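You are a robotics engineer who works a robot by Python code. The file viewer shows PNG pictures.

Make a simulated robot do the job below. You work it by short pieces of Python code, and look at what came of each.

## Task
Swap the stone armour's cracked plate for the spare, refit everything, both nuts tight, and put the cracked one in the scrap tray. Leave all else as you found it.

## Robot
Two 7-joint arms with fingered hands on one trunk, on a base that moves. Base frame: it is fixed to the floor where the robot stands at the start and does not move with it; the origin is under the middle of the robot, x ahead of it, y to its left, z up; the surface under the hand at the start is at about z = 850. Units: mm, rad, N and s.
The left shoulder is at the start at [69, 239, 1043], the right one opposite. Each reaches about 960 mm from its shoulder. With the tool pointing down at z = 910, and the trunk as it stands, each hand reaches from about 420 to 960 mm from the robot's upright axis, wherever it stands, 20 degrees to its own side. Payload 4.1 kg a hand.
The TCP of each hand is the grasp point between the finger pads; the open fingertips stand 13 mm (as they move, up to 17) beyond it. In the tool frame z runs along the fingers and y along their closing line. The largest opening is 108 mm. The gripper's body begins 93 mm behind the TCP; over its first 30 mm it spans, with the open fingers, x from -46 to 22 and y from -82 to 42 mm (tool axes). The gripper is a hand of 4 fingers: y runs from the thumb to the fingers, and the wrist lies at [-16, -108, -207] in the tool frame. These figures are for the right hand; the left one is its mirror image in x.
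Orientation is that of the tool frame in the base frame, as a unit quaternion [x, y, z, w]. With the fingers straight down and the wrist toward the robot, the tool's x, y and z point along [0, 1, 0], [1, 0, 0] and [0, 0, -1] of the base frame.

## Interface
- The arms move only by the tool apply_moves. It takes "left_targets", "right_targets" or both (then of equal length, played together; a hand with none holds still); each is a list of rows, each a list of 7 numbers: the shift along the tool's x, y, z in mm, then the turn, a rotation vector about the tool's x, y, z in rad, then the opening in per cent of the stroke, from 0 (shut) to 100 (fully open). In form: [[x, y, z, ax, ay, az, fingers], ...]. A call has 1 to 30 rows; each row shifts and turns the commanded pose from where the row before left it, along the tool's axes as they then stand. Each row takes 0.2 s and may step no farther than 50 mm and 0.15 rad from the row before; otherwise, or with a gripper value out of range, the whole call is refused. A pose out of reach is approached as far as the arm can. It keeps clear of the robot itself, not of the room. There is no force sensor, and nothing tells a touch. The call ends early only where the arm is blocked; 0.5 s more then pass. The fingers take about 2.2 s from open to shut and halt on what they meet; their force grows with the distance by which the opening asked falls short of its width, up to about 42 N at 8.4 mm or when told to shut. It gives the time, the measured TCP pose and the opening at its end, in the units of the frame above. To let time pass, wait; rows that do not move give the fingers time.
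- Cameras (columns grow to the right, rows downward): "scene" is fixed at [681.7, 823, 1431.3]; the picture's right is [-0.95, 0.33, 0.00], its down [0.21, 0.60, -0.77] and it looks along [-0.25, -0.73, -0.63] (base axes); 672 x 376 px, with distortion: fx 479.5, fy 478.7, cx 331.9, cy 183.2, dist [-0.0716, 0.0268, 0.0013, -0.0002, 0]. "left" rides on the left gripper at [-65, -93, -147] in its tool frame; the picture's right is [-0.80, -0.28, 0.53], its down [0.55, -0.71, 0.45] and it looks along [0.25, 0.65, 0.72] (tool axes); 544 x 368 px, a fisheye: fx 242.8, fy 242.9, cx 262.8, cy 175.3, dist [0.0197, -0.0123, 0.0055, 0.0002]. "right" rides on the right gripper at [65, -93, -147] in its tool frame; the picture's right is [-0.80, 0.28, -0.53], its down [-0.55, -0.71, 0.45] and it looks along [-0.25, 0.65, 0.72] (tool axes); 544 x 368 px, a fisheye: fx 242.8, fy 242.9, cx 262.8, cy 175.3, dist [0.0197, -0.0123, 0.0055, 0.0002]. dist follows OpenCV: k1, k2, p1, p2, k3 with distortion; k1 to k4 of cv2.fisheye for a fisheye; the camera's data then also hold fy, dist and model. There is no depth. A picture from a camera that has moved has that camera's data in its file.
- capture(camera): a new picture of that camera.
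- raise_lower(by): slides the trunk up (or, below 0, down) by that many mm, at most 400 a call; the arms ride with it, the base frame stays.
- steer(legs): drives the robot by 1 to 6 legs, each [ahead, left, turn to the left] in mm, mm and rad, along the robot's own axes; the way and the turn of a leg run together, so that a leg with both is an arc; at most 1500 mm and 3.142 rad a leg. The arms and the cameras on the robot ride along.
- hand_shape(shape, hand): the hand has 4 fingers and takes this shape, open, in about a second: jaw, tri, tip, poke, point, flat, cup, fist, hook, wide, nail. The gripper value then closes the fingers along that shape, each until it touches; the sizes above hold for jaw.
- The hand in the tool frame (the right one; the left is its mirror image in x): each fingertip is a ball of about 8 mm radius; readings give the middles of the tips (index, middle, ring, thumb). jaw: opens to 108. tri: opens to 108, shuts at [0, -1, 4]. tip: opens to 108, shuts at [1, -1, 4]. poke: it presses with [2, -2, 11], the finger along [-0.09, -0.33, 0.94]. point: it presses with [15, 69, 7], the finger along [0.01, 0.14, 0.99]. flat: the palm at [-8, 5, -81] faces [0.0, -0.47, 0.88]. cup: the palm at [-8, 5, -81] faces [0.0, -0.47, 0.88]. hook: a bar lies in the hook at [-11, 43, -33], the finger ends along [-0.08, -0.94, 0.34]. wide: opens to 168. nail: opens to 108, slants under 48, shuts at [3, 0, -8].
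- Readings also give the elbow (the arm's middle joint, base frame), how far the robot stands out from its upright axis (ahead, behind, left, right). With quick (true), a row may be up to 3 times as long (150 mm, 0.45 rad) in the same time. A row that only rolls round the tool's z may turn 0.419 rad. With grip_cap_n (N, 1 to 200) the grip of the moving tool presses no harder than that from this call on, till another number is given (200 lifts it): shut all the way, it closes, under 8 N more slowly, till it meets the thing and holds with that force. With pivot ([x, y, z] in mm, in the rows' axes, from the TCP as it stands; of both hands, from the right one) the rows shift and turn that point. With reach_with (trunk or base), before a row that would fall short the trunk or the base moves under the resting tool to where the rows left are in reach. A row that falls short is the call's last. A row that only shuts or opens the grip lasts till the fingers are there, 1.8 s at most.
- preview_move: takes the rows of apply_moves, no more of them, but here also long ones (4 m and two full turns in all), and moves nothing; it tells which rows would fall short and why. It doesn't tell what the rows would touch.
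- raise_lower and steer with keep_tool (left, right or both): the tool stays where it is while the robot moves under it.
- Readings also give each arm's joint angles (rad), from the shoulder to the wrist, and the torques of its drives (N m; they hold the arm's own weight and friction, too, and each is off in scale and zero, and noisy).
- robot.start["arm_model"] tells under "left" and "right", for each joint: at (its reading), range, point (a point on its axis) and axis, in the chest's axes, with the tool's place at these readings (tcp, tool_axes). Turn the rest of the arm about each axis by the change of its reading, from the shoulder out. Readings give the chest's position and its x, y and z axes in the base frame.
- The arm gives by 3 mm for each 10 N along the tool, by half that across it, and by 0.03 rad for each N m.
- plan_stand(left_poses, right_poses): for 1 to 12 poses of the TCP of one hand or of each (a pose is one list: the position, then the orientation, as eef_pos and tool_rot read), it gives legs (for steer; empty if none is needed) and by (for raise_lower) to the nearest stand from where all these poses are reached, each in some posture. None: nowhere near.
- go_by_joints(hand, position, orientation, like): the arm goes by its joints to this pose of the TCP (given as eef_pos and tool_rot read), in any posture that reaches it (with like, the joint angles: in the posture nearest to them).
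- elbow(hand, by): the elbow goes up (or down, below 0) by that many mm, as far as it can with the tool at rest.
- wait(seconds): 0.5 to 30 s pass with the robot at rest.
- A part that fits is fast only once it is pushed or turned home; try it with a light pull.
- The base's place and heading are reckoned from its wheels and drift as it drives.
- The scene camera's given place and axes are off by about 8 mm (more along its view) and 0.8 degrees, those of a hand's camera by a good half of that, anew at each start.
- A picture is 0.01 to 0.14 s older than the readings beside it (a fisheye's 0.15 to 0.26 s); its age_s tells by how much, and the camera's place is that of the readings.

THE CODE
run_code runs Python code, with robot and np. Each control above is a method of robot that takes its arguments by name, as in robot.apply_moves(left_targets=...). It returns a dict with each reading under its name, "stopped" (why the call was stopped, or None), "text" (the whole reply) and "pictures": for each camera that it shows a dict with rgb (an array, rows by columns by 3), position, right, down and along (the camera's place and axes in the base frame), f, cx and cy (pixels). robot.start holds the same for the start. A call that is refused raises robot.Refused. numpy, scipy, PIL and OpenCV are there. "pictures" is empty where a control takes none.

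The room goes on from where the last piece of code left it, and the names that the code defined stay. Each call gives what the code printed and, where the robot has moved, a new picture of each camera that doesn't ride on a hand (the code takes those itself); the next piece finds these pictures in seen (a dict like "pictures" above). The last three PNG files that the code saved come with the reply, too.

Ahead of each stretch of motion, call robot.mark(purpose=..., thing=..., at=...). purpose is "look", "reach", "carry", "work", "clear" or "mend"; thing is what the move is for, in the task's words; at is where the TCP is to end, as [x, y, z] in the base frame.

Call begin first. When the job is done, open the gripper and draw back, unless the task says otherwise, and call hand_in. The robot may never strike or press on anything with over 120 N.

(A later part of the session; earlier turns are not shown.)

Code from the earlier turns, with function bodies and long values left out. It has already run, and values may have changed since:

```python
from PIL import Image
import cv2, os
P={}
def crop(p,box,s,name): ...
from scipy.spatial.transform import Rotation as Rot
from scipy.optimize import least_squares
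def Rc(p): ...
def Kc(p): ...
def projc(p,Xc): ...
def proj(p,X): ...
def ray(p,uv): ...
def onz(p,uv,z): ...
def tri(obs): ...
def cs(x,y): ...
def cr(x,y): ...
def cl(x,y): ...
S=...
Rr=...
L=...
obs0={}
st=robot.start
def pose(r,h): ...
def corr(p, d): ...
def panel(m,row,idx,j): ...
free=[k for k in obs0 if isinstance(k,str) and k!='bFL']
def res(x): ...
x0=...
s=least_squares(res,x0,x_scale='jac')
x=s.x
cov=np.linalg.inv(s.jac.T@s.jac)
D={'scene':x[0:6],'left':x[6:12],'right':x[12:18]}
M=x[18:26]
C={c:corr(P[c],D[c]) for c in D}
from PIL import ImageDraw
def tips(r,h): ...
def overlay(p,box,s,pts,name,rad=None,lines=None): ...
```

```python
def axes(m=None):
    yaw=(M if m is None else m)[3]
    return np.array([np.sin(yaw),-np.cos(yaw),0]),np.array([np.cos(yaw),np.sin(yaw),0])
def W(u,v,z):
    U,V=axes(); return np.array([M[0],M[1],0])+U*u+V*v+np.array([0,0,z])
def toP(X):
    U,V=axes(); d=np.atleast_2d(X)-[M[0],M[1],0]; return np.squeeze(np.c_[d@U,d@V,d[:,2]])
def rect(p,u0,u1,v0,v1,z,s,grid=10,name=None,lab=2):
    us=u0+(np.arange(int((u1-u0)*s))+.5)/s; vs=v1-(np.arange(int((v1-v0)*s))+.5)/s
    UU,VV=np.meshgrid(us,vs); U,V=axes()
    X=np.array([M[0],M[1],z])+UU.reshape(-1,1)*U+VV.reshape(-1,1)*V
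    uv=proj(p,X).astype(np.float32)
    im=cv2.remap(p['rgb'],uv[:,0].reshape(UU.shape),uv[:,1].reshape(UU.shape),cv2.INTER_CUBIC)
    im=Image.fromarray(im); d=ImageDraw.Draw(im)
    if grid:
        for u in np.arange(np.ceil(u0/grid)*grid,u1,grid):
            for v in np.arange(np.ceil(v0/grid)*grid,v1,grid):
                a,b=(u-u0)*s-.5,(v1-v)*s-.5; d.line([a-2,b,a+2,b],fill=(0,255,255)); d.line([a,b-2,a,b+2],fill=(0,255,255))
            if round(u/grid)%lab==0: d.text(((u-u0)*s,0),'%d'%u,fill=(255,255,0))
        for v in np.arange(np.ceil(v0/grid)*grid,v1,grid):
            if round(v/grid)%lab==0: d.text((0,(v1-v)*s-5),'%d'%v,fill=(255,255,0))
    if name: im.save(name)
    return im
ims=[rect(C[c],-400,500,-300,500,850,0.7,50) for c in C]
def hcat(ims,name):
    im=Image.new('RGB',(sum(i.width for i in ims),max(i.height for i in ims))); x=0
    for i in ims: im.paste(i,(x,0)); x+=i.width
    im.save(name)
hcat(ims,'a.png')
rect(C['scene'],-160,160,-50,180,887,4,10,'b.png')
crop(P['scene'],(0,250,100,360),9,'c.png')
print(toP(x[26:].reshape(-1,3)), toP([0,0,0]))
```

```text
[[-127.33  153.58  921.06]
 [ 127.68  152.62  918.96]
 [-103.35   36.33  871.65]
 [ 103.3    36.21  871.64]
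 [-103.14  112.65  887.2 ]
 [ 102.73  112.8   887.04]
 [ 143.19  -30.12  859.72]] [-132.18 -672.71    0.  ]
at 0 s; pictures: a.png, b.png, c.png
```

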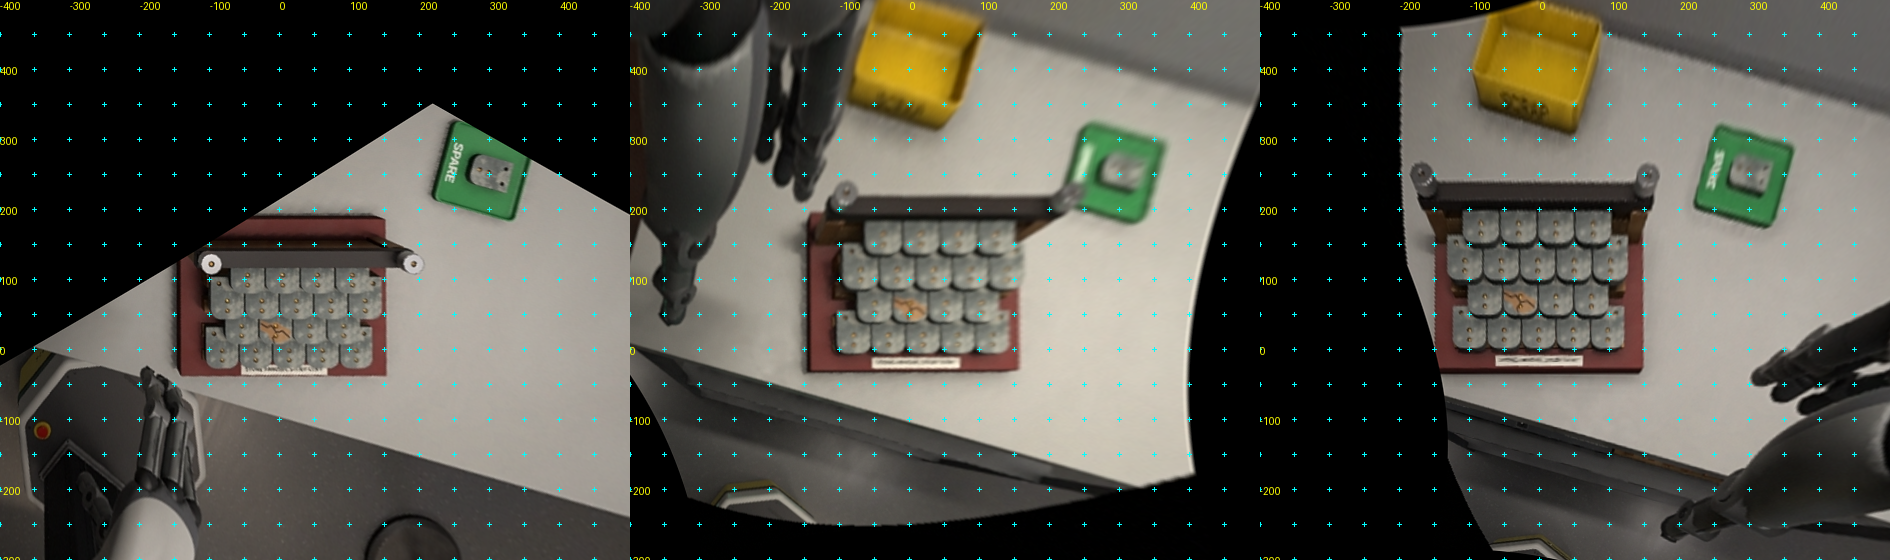

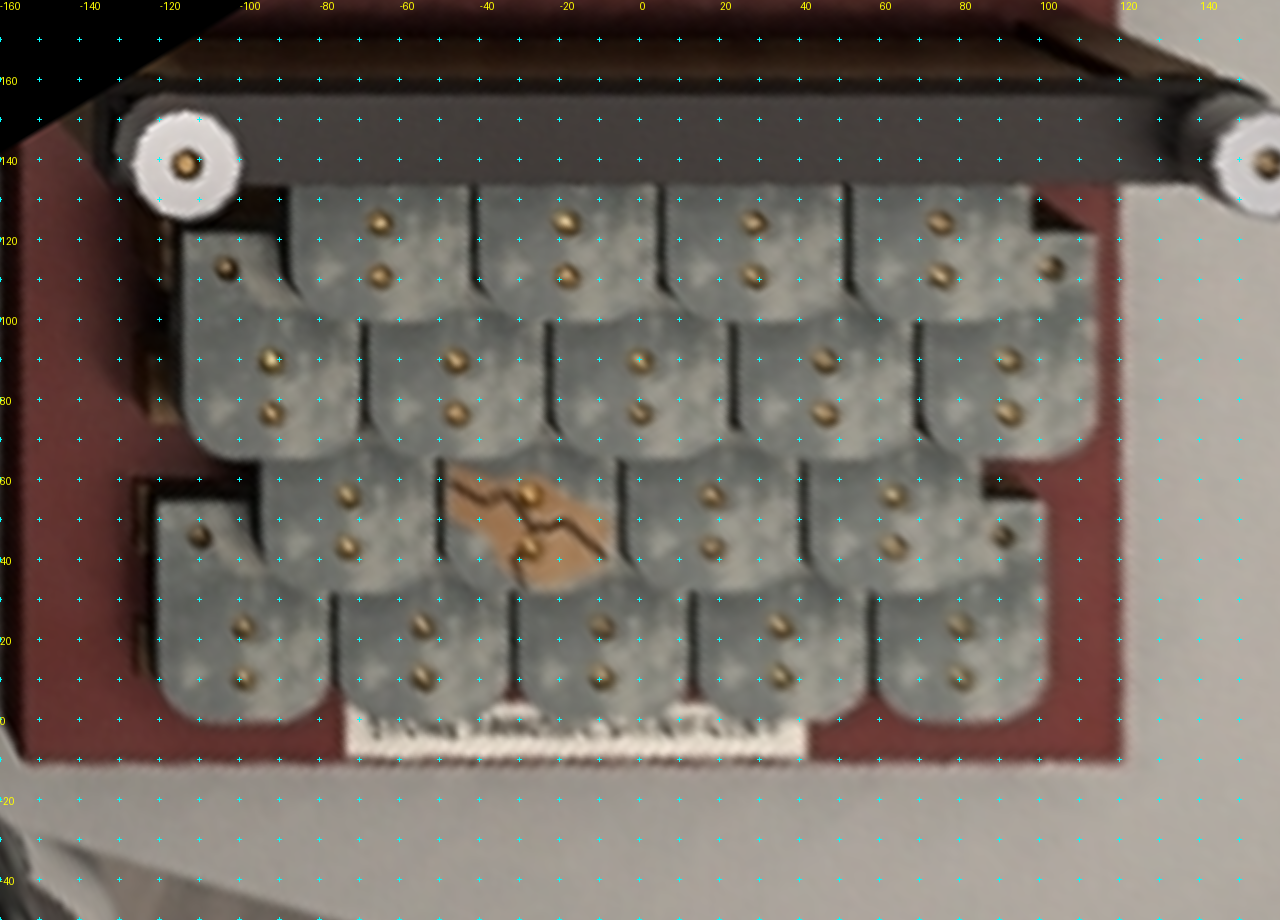

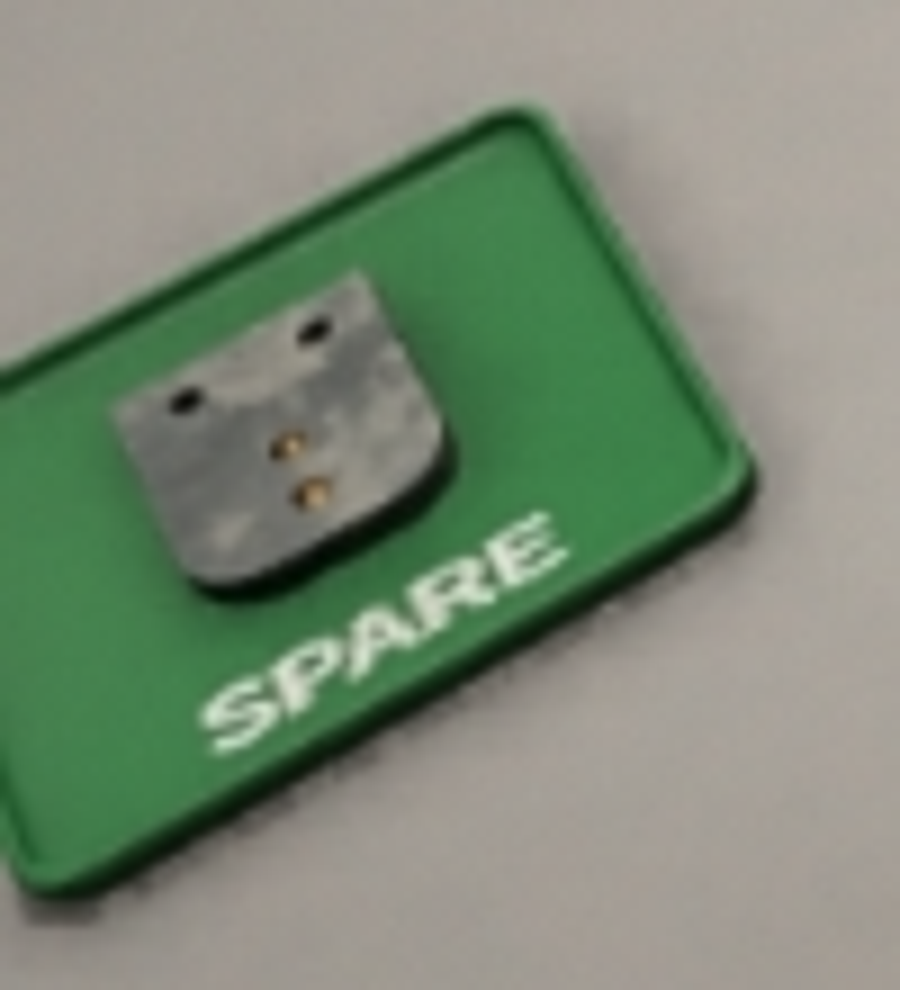

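```python
AM=st['arm_model']
def fk(h,q,full=False):
    a=AM[h]; R=np.eye(3); t=np.zeros(3); pts=[];axs=[]
    for i in range(7):
        ax=np.array(a['axis'][i]); ax=ax/np.linalg.norm(ax); pt=np.array(a['point'][i])
        pts.append(R@pt+t); axs.append(R@ax)
        Ri=Rot.from_rotvec(ax*(q[i]-a['at'][i])).as_matrix()
        t=t+R@(pt-Ri@pt); R=R@Ri
    p=R@np.array(a['tcp'])+t; Rt=R@Rot.from_matrix(np.array(a['tool_axes']).T).as_matrix()
    return (p,Rt,np.array(pts),np.array(axs)) if full else (p,Rt)
def ik(h,p,R,q0,it=60):
    q=np.array(q0,float); rg=np.array(AM[h]['range']); lo=rg[:,0]+.06; hi=rg[:,1]-.06; mid=(lo+hi)/2
    for i in range(it):
        pp,RR,pts,axs=fk(h,q,True)
        e=np.r_[(p-pp)/300,Rot.from_matrix(R@RR.T).as_rotvec()]
        if np.linalg.norm(e)<1e-3 and i>3: return q,True
        J=np.r_[np.cross(axs,pp-pts).T/300,axs.T]
        z=(q-mid)/(hi-lo)*2; w=1/(1+8*z**8); Jw=J*w
        Ji=Jw.T@np.linalg.inv(Jw@J.T+1e-4*np.eye(6))
        dq=Ji@e+((np.eye(7)-Ji@J)@(-0.15*z**5) if i<it-15 else 0)
        dq*=min(1,0.2/max(1e-9,np.abs(dq).max())); q=np.clip(q+dq,lo,hi)
    return q,np.linalg.norm(e)<5e-3
def Rdown(hd):
    y=np.array([np.cos(hd),np.sin(hd),0]); z=np.array([0,0,-1.]); return np.c_[np.cross(y,z),y,z]
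def tochest(X,stand):
    bx,by,bh,cz=stand; return Rot.from_euler('z',-bh).apply(X-np.array([bx,by,cz]))
def goto_ik(h,X,hd,stand,q0):
    p0,R0=fk(h,q0); p1=tochest(X,stand); h0=np.arctan2(R0[1,1],R0[0,1]); h1=hd-stand[2]; q=q0
    for t in np.linspace(0,1,8)[1:]: q,ok=ik(h,p0+(p1-p0)*t,Rdown(h0+(h1-h0)*t),q,30)
    return q,ok
def rollrange(h,X,stand):
    q,ok=goto_ik(h,X,stand[2],stand,AM[h]['at']); out=[]
    for sg in (-1,1):
        qq=q; a=0
        while a<4:
            q2,ok=ik(h,tochest(X,stand),Rdown(sg*(a+.15)),qq,30)
            if not ok: break
            qq=q2;a+=.15
        out.append(round(np.degrees(sg*a)))
    return out,q
yaw=M[3]
for (bu,bv,bh) in [(20,-470,yaw),(0,-440,yaw-0.15),(-30,-430,yaw-0.27)]:
  for cz in (1042,1180,1300):
    B=W(bu,bv,0); stand=(B[0],B[1],bh,cz)
    print((bu,bv,round(bh,2),cz),'L',rollrange('left',W(-127,153,917),stand)[0],'R',rollrange('right',W(127,153,917),stand)[0],
      'spare R/L',[goto_ik(h,W(300,252,866),yaw-np.radians(104),stand,AM[h]['at'])[1] for h in('right','left')],
      'scrap R/L',[goto_ik(h,W(0,365,880),yaw+d,stand,AM[h]['at'])[1] for h,d in(('right',.2),('left',-.3))])
```

```text
(20, -470, np.float64(0.68), 1042) L [0, 0] R [-232, 43] spare R/L [True, np.False_] scrap R/L [True, True]
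(20, -470, np.float64(0.68), 1180) L [-232, 120] R [-232, 43] spare R/L [True, np.False_] scrap R/L [True, True]
(20, -470, np.float64(0.68), 1300) L [-232, 86] R [-232, 112] spare R/L [True, np.False_] scrap R/L [np.False_, True]
(0, -440, np.float64(0.53), 1042) L [-69, 0] R [-232, 43] spare R/L [True, np.False_] scrap R/L [True, True]
(0, -440, np.float64(0.53), 1180) L [-232, 77] R [-232, 52] spare R/L [True, np.False_] scrap R/L [True, True]
(0, -440, np.float64(0.53), 1300) L [-232, 86] R [-232, 120] spare R/L [True, np.False_] scrap R/L [np.False_, True]
(-30, -430, np.float64(0.41), 1042) L [-95, 26] R [-232, 52] spare R/L [True, True] scrap R/L [True, True]
(-30, -430, np.float64(0.41), 1180) L [0, 0] R [-232, 52] spare R/L [True, np.False_] scrap R/L [True, True]
(-30, -430, np.float64(0.41), 1300) L [-232, 77] R [-232, 52] spare R/L [True, np.False_] scrap R/L [np.False_, True]
at 0 s; pictures: none, as the robot has not moved
```

```python
sc=C['scene']
te=onz(sc,[(127,81),(375,290),(500,374)],850); print('table edge',te, toP(te))
print('table corner L',toP(onz(C['left'],[(272,362)],850)), onz(C['left'],[(272,362)],850))
for z in (150,200,250,300):
    print(z,onz(sc,[(374,262),(398,222),(407,219),(482,349),(545,321),(552,268)],z)[:,:2].round().tolist())
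crop(P['scene'],(360,200,570,376),5,'a.png')
crop(P['right'],(0,170,400,368),3,'b.png')
r=robot.preview_move(right_targets=[[0,0,0,0,0,1.0,100]]*5); print(r['text'])
r=robot.preview_move(right_targets=[[0,0,0,0,0,-0.5,100]]*8); print(r['text'])
def quat(R): return Rot.from_matrix(R).as_quat().tolist()
r=robot.plan_stand(right_poses=[list(W(127,153,917))+quat(Rdown(yaw+a)) for a in(-3,-1.5,0,1)]+[list(W(300,252,866))+quat(Rdown(yaw-1.8)),list(W(0,365,885))+quat(Rdown(yaw+.2)),list(W(-69,130,895))+quat(Rdown(yaw))],
  left_poses=[list(W(-127,153,917))+quat(Rdown(yaw+a)) for a in(3,1.5,0,-1)]); print(r['text'])
```

```text
table edge [[ 840.11 -461.52  850.  ]
 [ 491.38  411.    850.  ]
 [ 394.3   592.65  850.  ]] [[ 754.41 -308.37  850.  ]
 [-143.71  -32.21  850.  ]
 [-346.07    6.23  850.  ]]
table corner L [-426.05   15.83  850.  ] [[351.57 660.94 850.  ]]
150 [[211.0, -196.0], [47.0, -348.0], [8.0, -351.0], [46.0, 231.0], [-190.0, 218.0], [-351.0, 50.0]]
200 [[230.0, -157.0], [72.0, -303.0], [34.0, -305.0], [71.0, 254.0], [-156.0, 241.0], [-310.0, 80.0]]
250 [[248.0, -117.0], [97.0, -257.0], [61.0, -259.0], [96.0, 277.0], [-122.0, 265.0], [-270.0, 110.0]]
300 [[267.0, -77.0], [122.0, -211.0], [87.0, -214.0], [121.0, 300.0], [-88.0, 288.0], [-229.0, 140.0]]
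right hand would fall short: row 2, 3, 4, 5 (row 2: the arm would meet the robot's body; short by 0.0 mm and 0.227 rad; another posture of the arm reaches the last pose; with reach_with the robot looks for a place from which the rows are in reach)
right fingertips at the last pose, as now bent (base frame): [[561.0, 161.0, 1027.0], [579.0, 156.0, 1027.0], [596.0, 151.0, 1031.0], [541.0, 39.0, 1029.0]]
right hand would fall short: row 3, 4, 5, 6, 7, 8 (row 3: joint 7 at its end (1 is at the shoulder); short by 0.0 mm and 0.349 rad; the last pose is in reach with the trunk moved by 100.0 mm; with reach_with the robot looks for a place from which the rows are in reach)
right fingertips at the last pose, as now bent (base frame): [[519.0, 48.0, 1027.0], [504.0, 59.0, 1027.0], [490.0, 71.0, 1031.0], [587.0, 150.0, 1029.0]]
legs: [[225.0, 150.0, 0.0], [0.0, 0.0, 0.524]]
by: 200.0
at 0 s; pictures: scene, a.png, b.png
```

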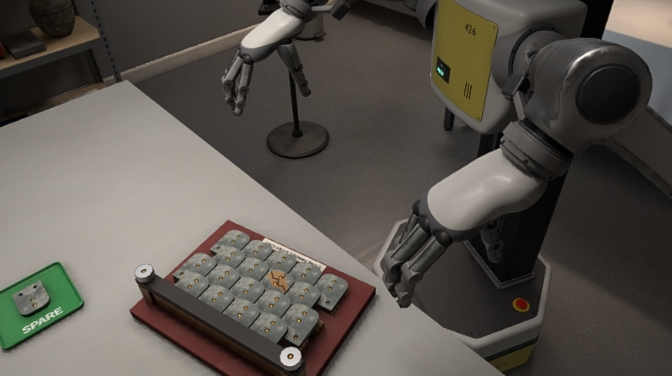

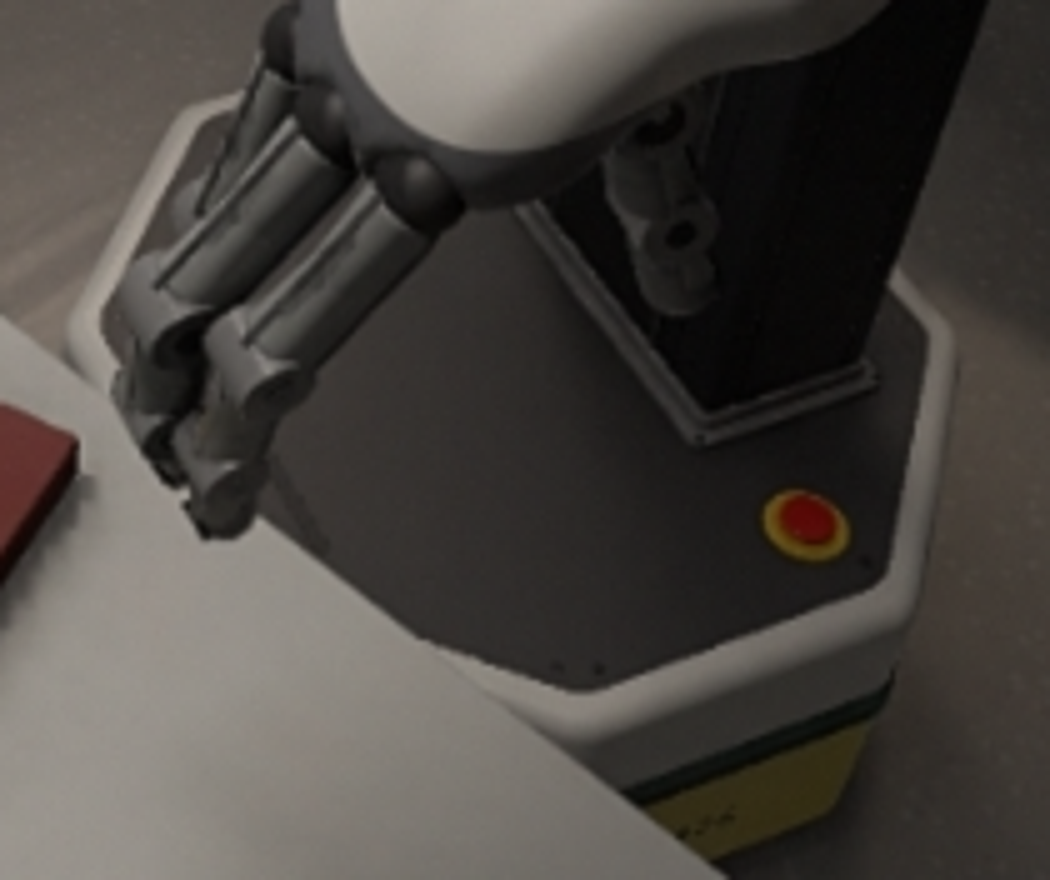

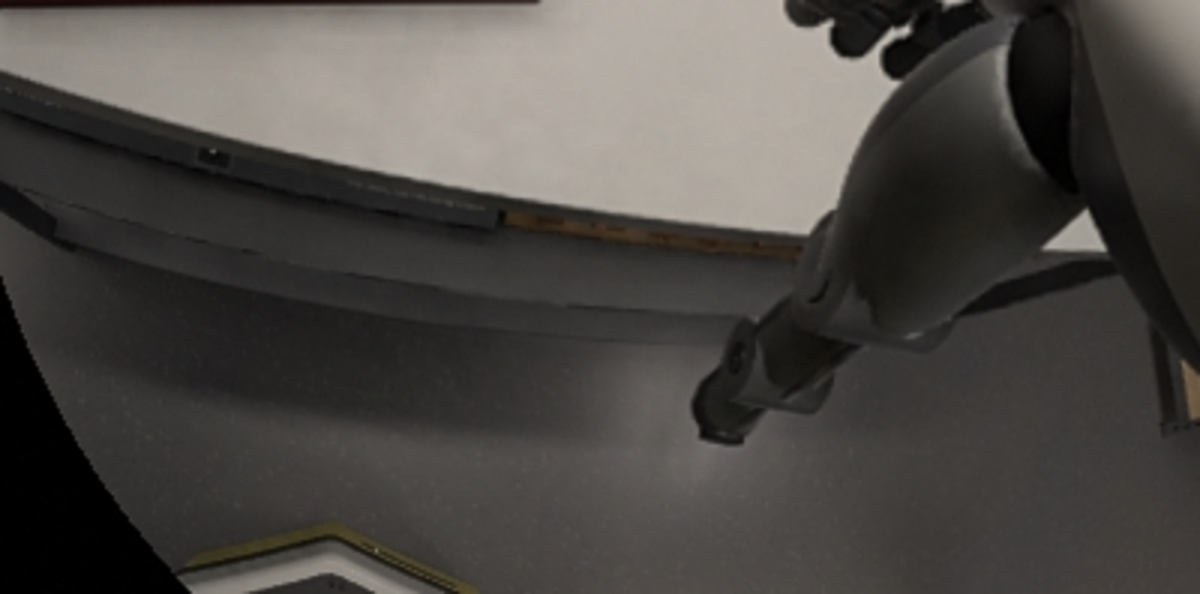

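```python
def mkrows(p,R,wps,step=45,rot=0.14):
    rows=[]
    for w in wps:
        p1,R1,g=w[:3]; stp=w[3] if len(w)>3 else step
        rv=Rot.from_matrix(R.T@R1).as_rotvec()
        n=int(max(1,np.ceil(np.linalg.norm(p1-p)/stp-1e-9),np.ceil(np.linalg.norm(rv)/rot-1e-9)))
        dp=(p1-p)/n
        for i in range(n):
            rows.append([*(R.T@dp),*(rv/n),g]); p=p+dp; R=R@Rot.from_rotvec(rv/n).as_matrix()
    return [[float(a) for a in r] for r in rows]
import re
def emu(X,hd,stand): # pose as it would lie for a robot at stand, put into the present frame
    return tochest(X,stand)+np.array([3.6,0.8,1042.3]),Rdown(hd-stand[2])
def prev_roll(h,X,stand):
    p0,R0=pose(st,h); p1,R1=emu(X,stand[2],stand); out=[]
    o='left' if h=='right' else 'right'
    po,Ro=pose(st,o); sgn=1 if o=='left' else -1
    for sg in (1,-1):
        rows=mkrows(p0,R0,[(p1,R1,50)],400,1); n0=len(rows)
        rows+=[[0,0,0,0,0,sg*0.2,50]]*22
        ro=mkrows(po,Ro,[(np.array([480,sgn*420,1000.]),Ro,100)],1000,1); ro+=[[0,0,0,0,0,0,100]]*(len(rows)-len(ro))
        t=robot.preview_move(**{h+'_targets':rows,o+'_targets':ro})['text']
        m=re.search(h+r' hand would fall short: row (\d+).*?\((.*?);',t)
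        out.append((round(-sg*(int(m.group(1))-n0-1)*11.46),m.group(2)[7:40]) if m else (-sg*252,''))
    return out
for (bu,bv,bh) in [(10,-460,0.68),(-40,-440,0.55)]:
  for cz in (1042,1140,1240):
    B=W(bu,bv,0); stand=(B[0],B[1],bh,cz)
    print((bu,bv,bh,cz),'L',prev_roll('left',W(-127,153,917),stand),'R',prev_roll('right',W(127,153,917),stand))
```

```text
(10, -460, 0.68, 1042) L [(-241, ' joint 6, 7 at its end (1 is at t'), (138, ' joint 3, 5, 7 at its end (1 is a')] R [(-252, ''), (46, 'joint 7 at its end (1 is at the s')]
(10, -460, 0.68, 1140) L [(-241, ' joint 6, 7 at its end (1 is at t'), (138, ' joint 3, 5, 7 at its end (1 is a')] R [(-252, ''), (46, 'joint 7 at its end (1 is at the s')]
(10, -460, 0.68, 1240) L [(-241, ' joint 7 at its end (1 is at the '), (92, ' joint 6, 7 at its end (1 is at t')] R [(-252, ''), (126, ' joint 3, 5 at its end (1 is at t')]
(-40, -440, 0.55, 1042) L [(-252, ''), (138, ' joint 3, 5, 7 at its end (1 is a')] R [(-252, ''), (46, 'joint 7 at its end (1 is at the s')]
(-40, -440, 0.55, 1140) L [(-252, ''), (80, ' joint 6, 7 at its end (1 is at t')] R [(-252, ''), (46, 'joint 7 at its end (1 is at the s')]
(-40, -440, 0.55, 1240) L [(-252, ''), (80, ' joint 6, 7 at its end (1 is at t')] R [(-252, ''), (138, ' joint 3, 5 at its end (1 is at t')]
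at 0 s; pictures: scene
```

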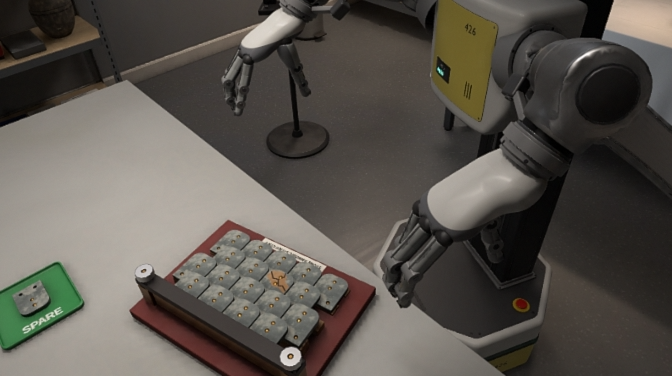

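```python
B=W(-30,-445,0); stand=(B[0],B[1],0.57,1042.3)
NL=W(-127.5,153,920); NR=W(127.5,153,920)
robot.mark(purpose='reach',thing='nuts',at=(NR+[0,0,100]).tolist())
r=robot.hand_shape(shape='tri',hand='left'); r=robot.hand_shape(shape='tri',hand='right'); print(r['text'])
VIEWS=[]
def snap(c,tag=''):
    r=robot.capture(camera=c); p=r['pictures'][c]; p['tag']=tag; p['cam']=c; p['rd']={k:v for k,v in r.items() if k not in('pictures','text')}; VIEWS.append(p); return p
a=snap('left','tri'); b=snap('right','tri'); print(a['rd'].keys())
hcat([overlay(corr(a,D['left']),(100,90,350,340),3,tips(r,'left'),None,8),overlay(corr(b,D['right']),(180,90,430,340),3,tips(r,'right'),None,8)],'a.png')
```

```text
time: 1.8
left_eef_pos: [461.5, 526.3, 1027.7]
left_tool_rot: [0.707, 0.707, -0.001, 0.0]
left_width: 105.6
left_shape: tri
left_fingertips: [[-10.3, 61.2, 4.3], [10.6, 61.8, 4.0], [27.2, -8.1, -59.3], [6.9, -61.0, 1.4]]
left_joint angles: [-0.03, 1.48, 0.681, 2.168, 1.517, -1.611, 0.532]
left_joint torques: [7.74, 19.34, 8.56, -0.73, -1.09, 0.78, 0.05]
left_elbow: [91.3, 624.5, 1028.6]
right_eef_pos: [553.7, 102.1, 1031.0]
right_tool_rot: [0.707, 0.707, -0.001, 0.0]
right_width: 105.3
right_shape: tri
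right_fingertips: [[10.4, 60.5, 3.6], [-9.6, 62.9, 3.9], [-27.9, -8.0, -57.2], [-6.9, -60.9, 1.5]]
right_joint angles: [1.852, 0.513, -1.093, 1.593, -1.887, 1.717, -1.724]
right_joint torques: [25.69, 6.75, 9.6, 0.18, 0.28, -0.02, 0.06]
right_elbow: [450.0, -246.8, 1197.4]
trunk travel left (down, up): [-550.0, 390.0]
robot x, y, heading: [3.6, 0.8, -0.001]
stands out: [635.0, 289.0, 697.0, 318.0]
chest position: [2.8, 2.6, 1042.3]
chest axes: [[1.0, 0.0, -0.0033], [0.0, 1.0, -0.0024], [0.0033, 0.0024, 1.0]]
dict_keys(['stopped', 'taken'])
at 2 s; pictures: scene, a.png
```

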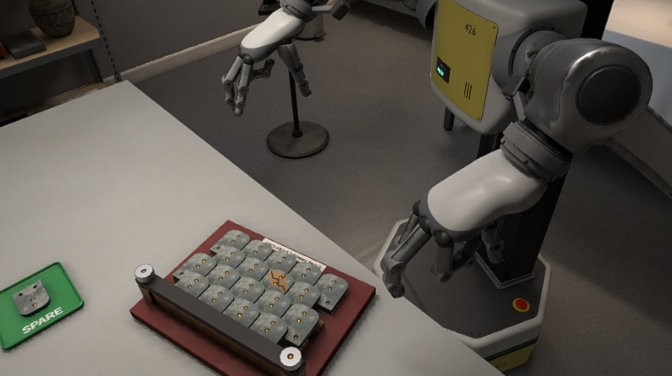

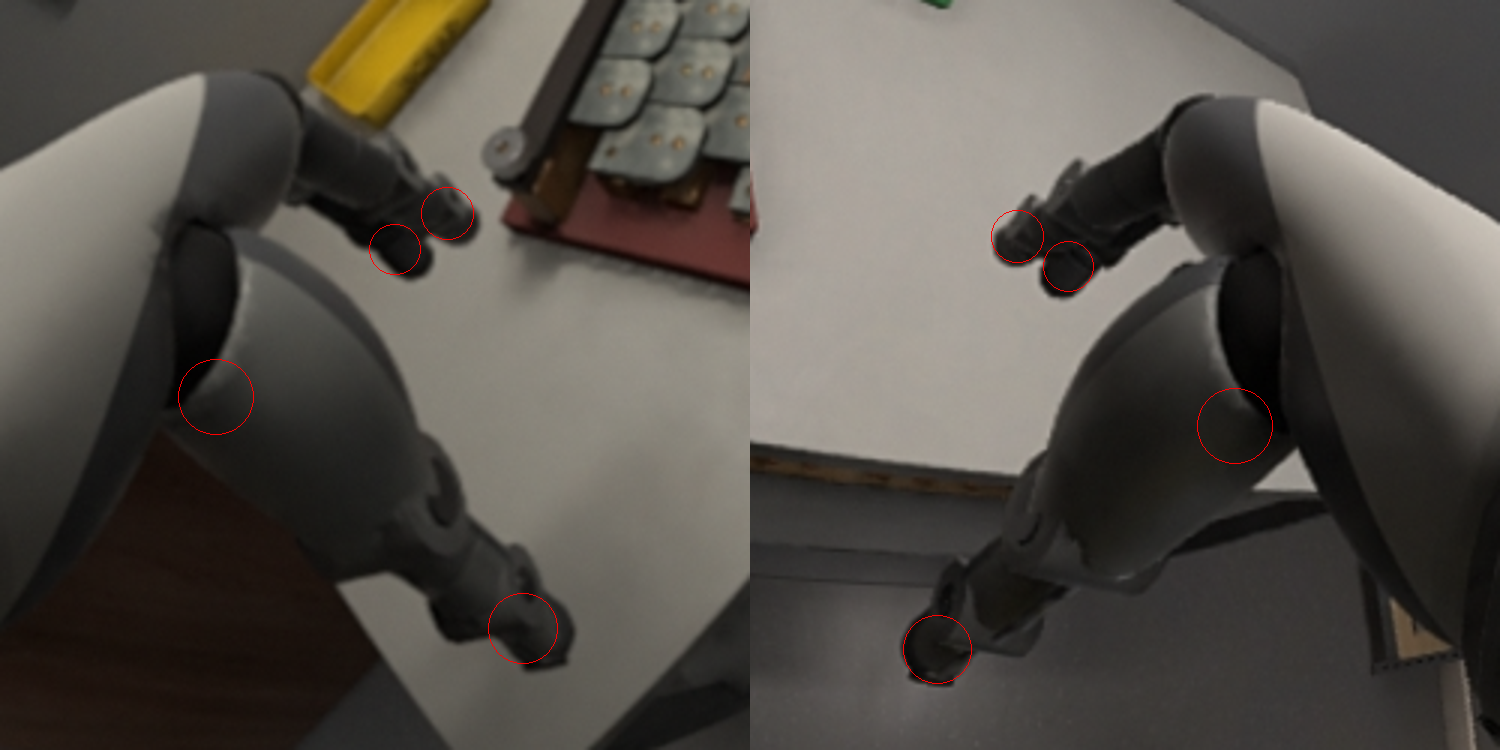

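```python
def camintool(p,r,h):
    t,R=pose(r,h); return R.T@(p['position']-t), Rc(p)@R
for h,pp in(('left',[P['left'],a]),('right',[P['right'],b])):
    for p,rr in zip(pp,(st,r)):
        t,R=camintool(p,rr,h); print(h,p['position'],t,R.round(4).ravel().tolist())
for i in range(2):
    for h in('left','right'):
        q=robot.capture(camera=h); p=q['pictures'][h]; print(h,p['position'].tolist(),p['along'].tolist(),q['taken'],q['text'])
print(r['left_tool_rot'],r['left_eef_pos'])
```

```text
left [ 368.4  457.5 1175.2] [ -68.09  -93.41 -147.16] [-0.7987, -0.2824, 0.5315, 0.5484, -0.7056, 0.449, 0.2481, 0.6499, 0.7183]
left [ 369.5  457.9 1175.4] [ -68.61  -92.21 -147.47] [-0.7978, -0.2837, 0.5319, 0.5489, -0.7067, 0.4463, 0.2492, 0.648, 0.7196]
right [ 460.5  167.4 1176.6] [  65.59  -92.81 -145.26] [-0.7976, 0.282, -0.5332, -0.5488, -0.7061, 0.4475, -0.2502, 0.6495, 0.7179]
right [ 462.4  166.9 1177.6] [  64.59  -91.51 -146.56] [-0.7976, 0.2819, -0.5334, -0.5488, -0.7062, 0.4473, -0.2506, 0.6494, 0.7179]
left [369.5, 457.9, 1175.4] [0.647, 0.2482, -0.7209]  taken
right [462.4, 166.9, 1177.6] [0.6484, -0.2516, -0.7185]  taken
left [369.5, 457.9, 1175.4] [0.647, 0.2482, -0.7209]  taken
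right [462.4, 166.9, 1177.6] [0.6484, -0.2516, -0.7185]  taken
[0.707, 0.707, -0.001, 0.0] [461.5, 526.3, 1027.7]
at 2 s; pictures: none, as the robot has not moved
```

```python
last=r
CMD={h:pose(last,h) for h in('left','right')}
for h in CMD: CMD[h]=(CMD[h][0],Rdown(0.0))
GR={'left':100,'right':100}
LOG=[]
def integrate(p,R,rows):
    for w in rows: p=p+R@np.array(w[:3]); R=R@Rot.from_rotvec(w[3:6]).as_matrix()
    return p,R
def hdg(R): return np.arctan2(R[1,1],R[0,1])
def show(r,hs=('left','right')):
    for h in hs:
        p,R=pose(r,h); e=Rot.from_matrix(R@CMD[h][1].T).as_rotvec()
        print(f"t={r['time']} {h}: P{toP(p).round(1)} hd {np.degrees(hdg(R)-M[3]):.1f} err {(p-CMD[h][0]).round(1)} {np.degrees(e).round(2)} w {r[h+'_width']} elbow {np.round(r[h+'_elbow'])} q {r[h+'_joint angles']} stop {r['stopped']}")
        print('    tips',r[h+'_fingertips'][:2],r[h+'_fingertips'][3],'tau',r[h+'_joint torques'])
def play(rows,preview=False,quiet=False,**kw):
    global last
    n=max(len(v) for v in rows.values())
    for h in rows: rows[h]=rows[h]+[[0,0,0,0,0,0,rows[h][-1][6]]]*(n-len(rows[h]))
    if preview:
        t=robot.preview_move(**{h+'_targets':v for h,v in rows.items()})['text']
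        print('\n'.join(l for l in t.split('\n') if 'fingertips' not in l)); return t
    r=robot.apply_moves(**{h+'_targets':v for h,v in rows.items()},**kw); last=r; LOG.append(r)
    for h in rows: CMD[h]=integrate(*CMD[h],rows[h]); GR[h]=rows[h][-1][6]
    if r['stopped']: print('STOPPED',r['stopped'])
    if not quiet: show(r,list(rows))
    return r
def snap(c,tag=''):
    r=robot.capture(camera=c); p=r['pictures'][c]; p['tag']=tag; p['cam']=c; p['rd']=last; p['ep']=EP; VIEWS.append(p); return p
EP=0
for p in VIEWS: p['rd']=last; p['ep']=0
for c in P: P[c].update(tag='start',cam=c,rd=st,ep=0)
rel={h:tochest(N,stand)+[3.6,0.8,1042.3]+[0,0,110] for h,N in(('left',NL),('right',NR))}; print(rel)
rows={}
for h in rel:
    d=rel[h]-CMD[h][0]; rows[h]=[[*(CMD[h][1].T@d/9).tolist(),0,0,0,100-58*min(1,(i+1)/7)] for i in range(9)]
t=play(rows,preview=True)
```

```text
{'left': array([ 587.52,  162.5 , 1030.  ]), 'right': array([ 615.14,  -91.  , 1030.  ])}
every row is in reach
at 2 s; pictures: scene
```

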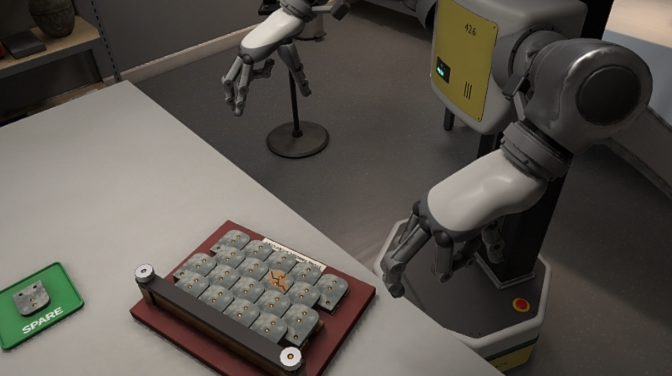

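```python
robot.mark(purpose='reach',thing='nuts',at=(NR+[0,0,110]).tolist())
r=play(rows)
snap('left','pre');snap('right','pre');snap('scene','pre')
th=0.571; d=np.array([B[0]-3.6,B[1]-0.8]); V=np.array([[np.sin(th)/th,-(1-np.cos(th))/th],[(1-np.cos(th))/th,np.sin(th)/th]]); leg=np.linalg.solve(V,d); print(leg)
r=robot.steer(legs=[[float(leg[0]),float(leg[1]),th]]); last=r; EP=1; print(r['text'])
a=snap('left','drv');b=snap('right','drv');snap('scene','drv')
def big(p,s=2): 
    im=Image.fromarray(p['rgb']); return im.resize((im.width*s,im.height*s),Image.LANCZOS)
big(a).save('a.png'); big(b).save('b.png')
```

```text
t=4.6 left: P[ 110.1 -114.1 1032.4] hd -38.7 err [-0.5 -0.5  2.4] [0.08 0.08 0.16] w 45.6 elbow [ 283.  461. 1260.] q [-1.035, 2.555, 1.417, 2.119, 1.44, -1.173, 1.421] stop None
    tips [[-9.2, 30.2, 3.7], [10.0, 30.2, 4.3]] [2.9, -30.6, 3.5] tau [16.72, -1.38, 8.68, -4.07, -1.4, 0.28, 0.02]
t=4.6 right: P[ 326.1 -253.5 1030.6] hd -38.9 err [-1.1 -2.7  0.6] [-0.08  0.08  0.  ] w 44.0 elbow [ 409. -420. 1173.] q [1.669, 0.962, -1.047, 1.74, -1.847, 1.585, -2.025] stop None
    tips [[10.1, 30.0, 4.0], [-10.0, 30.7, 4.7]] [-2.8, -30.8, 2.4] tau [25.97, 5.44, 9.87, -0.35, 0.4, -0.17, 0.03]
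[249.17  -7.02]
time: 7.1
left_eef_pos: [649.6, 515.3, 1030.1]
left_tool_rot: [0.481, 0.877, -0.002, -0.001]
left_width: 45.6
left_shape: tri
left_fingertips: [[-9.2, 30.2, 3.7], [10.0, 30.2, 4.3], [27.0, -7.2, -59.9], [2.9, -30.6, 3.5]]
left_joint angles: [-1.035, 2.555, 1.415, 2.117, 1.442, -1.171, 1.419]
left_joint torques: [17.28, -1.65, 9.35, -3.78, -1.4, 0.15, 0.1]
left_elbow: [230.0, 602.3, 1260.2]
right_eef_pos: [808.5, 313.8, 1028.7]
right_tool_rot: [0.481, 0.877, -0.001, 0.0]
right_width: 44.1
right_shape: tri
right_fingertips: [[10.1, 30.0, 4.0], [-10.0, 30.7, 4.7], [-27.2, -8.7, -60.2], [-2.8, -30.8, 2.4]]
right_joint angles: [1.669, 0.96, -1.049, 1.738, -1.847, 1.585, -2.026]
right_joint torques: [26.04, 5.22, 10.06, 0.65, 0.44, -0.16, 0.14]
right_elbow: [809.4, -73.6, 1176.2]
trunk travel left (down, up): [-550.0, 390.0]
robot x, y, heading: [240.8, 59.3, 0.57]
stands out: [683.0, 289.0, 541.0, 494.0]
chest position: [245.7, 64.7, 1043.3]
chest axes: [[0.8423, 0.539, -0.0047], [-0.539, 0.8423, -0.0004], [0.0037, 0.0028, 1.0]]
at 7 s; pictures: scene, a.png, b.png
```

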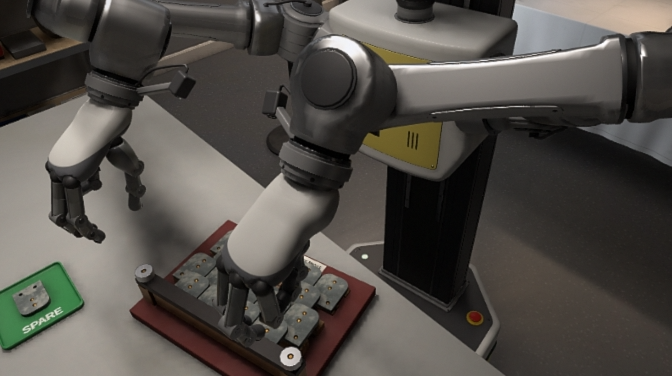

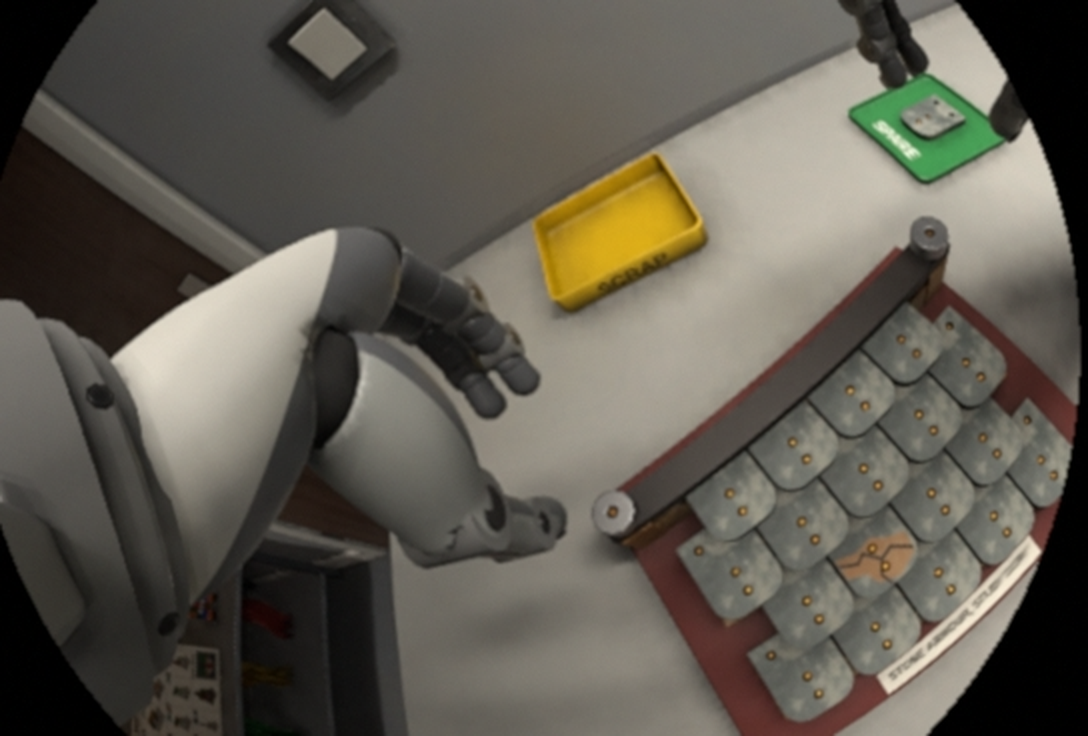

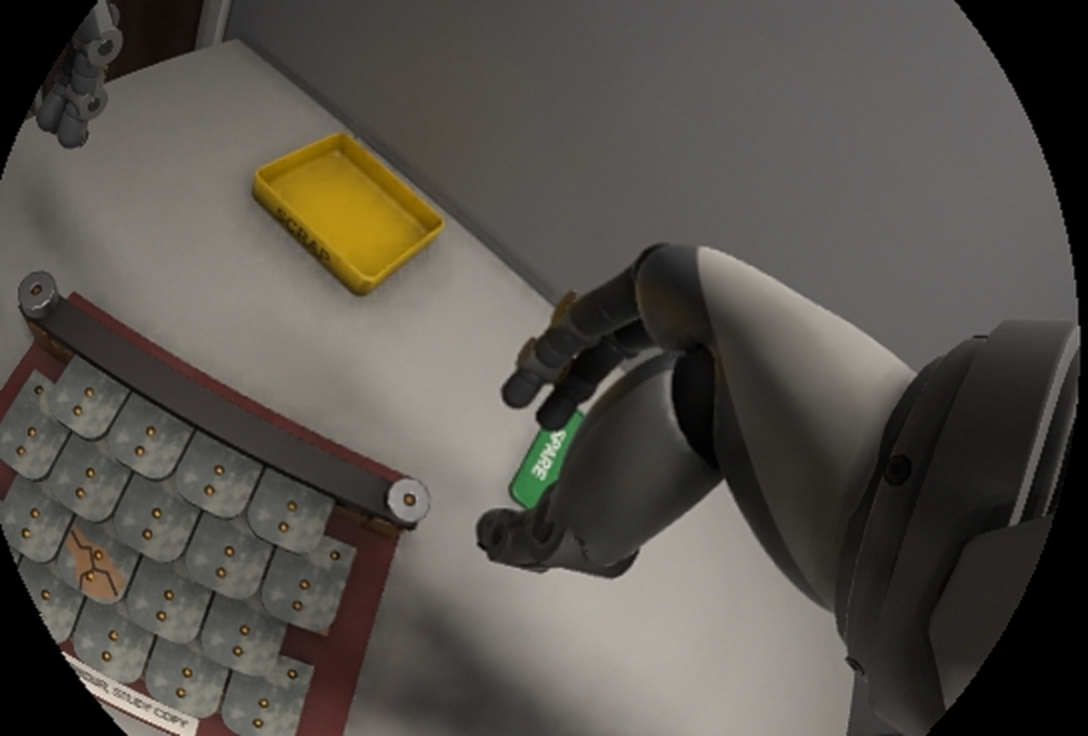

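```python
from scipy import ndimage as ndi
for h in CMD: CMD[h]=(pose(last,h)[0],Rdown(0.570))
NOM={'right':(np.array([65,-93,-147.]),np.array([[-0.7976,0.282,-0.5333],[-0.5488,-0.7061,0.4474],[-0.2504,0.6495,0.7179]])),
     'left':(np.array([-65,-93,-147.]),np.array([[-0.7976,-0.282,0.5333],[0.5488,-0.7061,0.4474],[0.2504,0.6495,0.7179]]))}
def cam(p,Dd=None,dv=None,E=None):
    Dd=Dd or D; c=p['cam']
    if c=='scene': return corr(p,Dd[c])
    t,R=pose(p['rd'],c)
    if dv is None: dv=p.get('dv')
    if dv is not None: t=t+dv[:3]; R=Rot.from_rotvec(dv[3:]).as_matrix()@R
    if p['ep']==0:
        E=E0 if E is None else E; Re=Rot.from_rotvec(E[3:]).as_matrix(); c0=np.array([240,60,0]); t=Re@(t-c0)+c0+E[:3]; R=Re@R
    q=dict(p); q['position']=t+R@NOM[c][0]; q['right'],q['down'],q['along']=NOM[c][1]@R.T
    return corr(q,Dd[c])
E0=np.zeros(6)
def brass(p):
    f=p['rgb'].astype(float); return (f[...,0]-f[...,2])-0.12*f[...,2]
def findblob(p,uv,rad,search,img=None):
    b=brass(p) if img is None else img; x,y=uv; H,Wd=b.shape; m=int(search+2*rad+3)
    xi,yi=int(round(x)),int(round(y))
    if xi<m or yi<m or xi>=Wd-m or yi>=H-m: return None
    sub=b[yi-m:yi+m+1,xi-m:xi+m+1]; g=ndi.gaussian_filter(sub,max(.7,rad*.6))
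    yy,xx=np.mgrid[-m:m+1,-m:m+1]; xx=xx+xi; yy=yy+yi
    g2=np.where(np.hypot(xx-x,yy-y)<=search,g,-1e9); k=np.unravel_index(g2.argmax(),g.shape); cx,cy=xx[k],yy[k]
    for i in range(4):
        d=np.hypot(xx-cx,yy-cy); ring=(d>rad*1.5+1)&(d<rad*2+2.5); bg=np.median(sub[ring]); amp=g[k]-bg
        if amp<12: return None
        w=np.clip(sub-bg-0.2*amp,0,0.7*amp)*(d<rad*1.4+1)
        if w.sum()<=0: return None
        cx,cy=(w*xx).sum()/w.sum(),(w*yy).sum()/w.sum()
    if np.hypot(cx-x,cy-y)>search: return None
    if bg>25: return None
    return np.array([cx,cy])
ALLP=[(r_,i) for r_ in range(4) for i in range(5-r_%2)]
def detect(p,plates=None,search=4.5,shift=(0,0)):
    q=cam(p); b=brass(p); o={}
    for k in (plates or ALLP):
        if k==(1,1): continue
        f=[]
        for j in(0,1):
            X=panel(M,*k,j); sc_=q['f']/np.linalg.norm(X-q['position']); f.append(findblob(p,proj(q,X)[0]+shift,2.3*sc_,search*sc_,b))
        if f[0] is not None and f[1] is not None: o[k+(0,)],o[k+(1,)]=f
    p['obs']=o; return o
BV=[P['scene'],P['left'],P['right']]+[v for v in VIEWS if v['tag'] in('pre','drv') and v['cam']!='scene']
ims=[]
for p in BV:
    o=detect(p,search=5.5); q=cam(p)
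    e=np.array([proj(q,panel(M,*k))[0]-uv for k,uv in o.items()])
    print(p['cam'],p['tag'],len(o),e.mean(0) if len(o) else '',e.std(0) if len(o) else '')
def showobs(p,s=2):
    im=big(p,s); d=ImageDraw.Draw(im); q=cam(p)
    for k,uv in p['obs'].items():
        a=(uv+.5)*s-.5; b=(proj(q,panel(M,*k))[0]+.5)*s-.5; d.ellipse([a[0]-1,a[1]-1,a[0]+1,a[1]+1],fill=(255,0,0)); d.line([*a,*b],fill=(0,255,255))
    return im
showobs(BV[3]).save('a.png');showobs(BV[5]).save('b.png');showobs(BV[6]).save('c.png')
```

```text
scene start 34 [ 0.1  -0.05] [0.07 0.09]
left start 34 [ 1.97 -1.22] [0.12 0.17]
right start 34 [-0.27  0.29] [0.18 0.11]
left pre 0  
right pre 6 [-0.02  0.91] [0.09 0.06]
left drv 0  
right drv 20 [3.5  2.09] [0.2  0.25]
at 7 s; pictures: a.png, b.png, c.png
```

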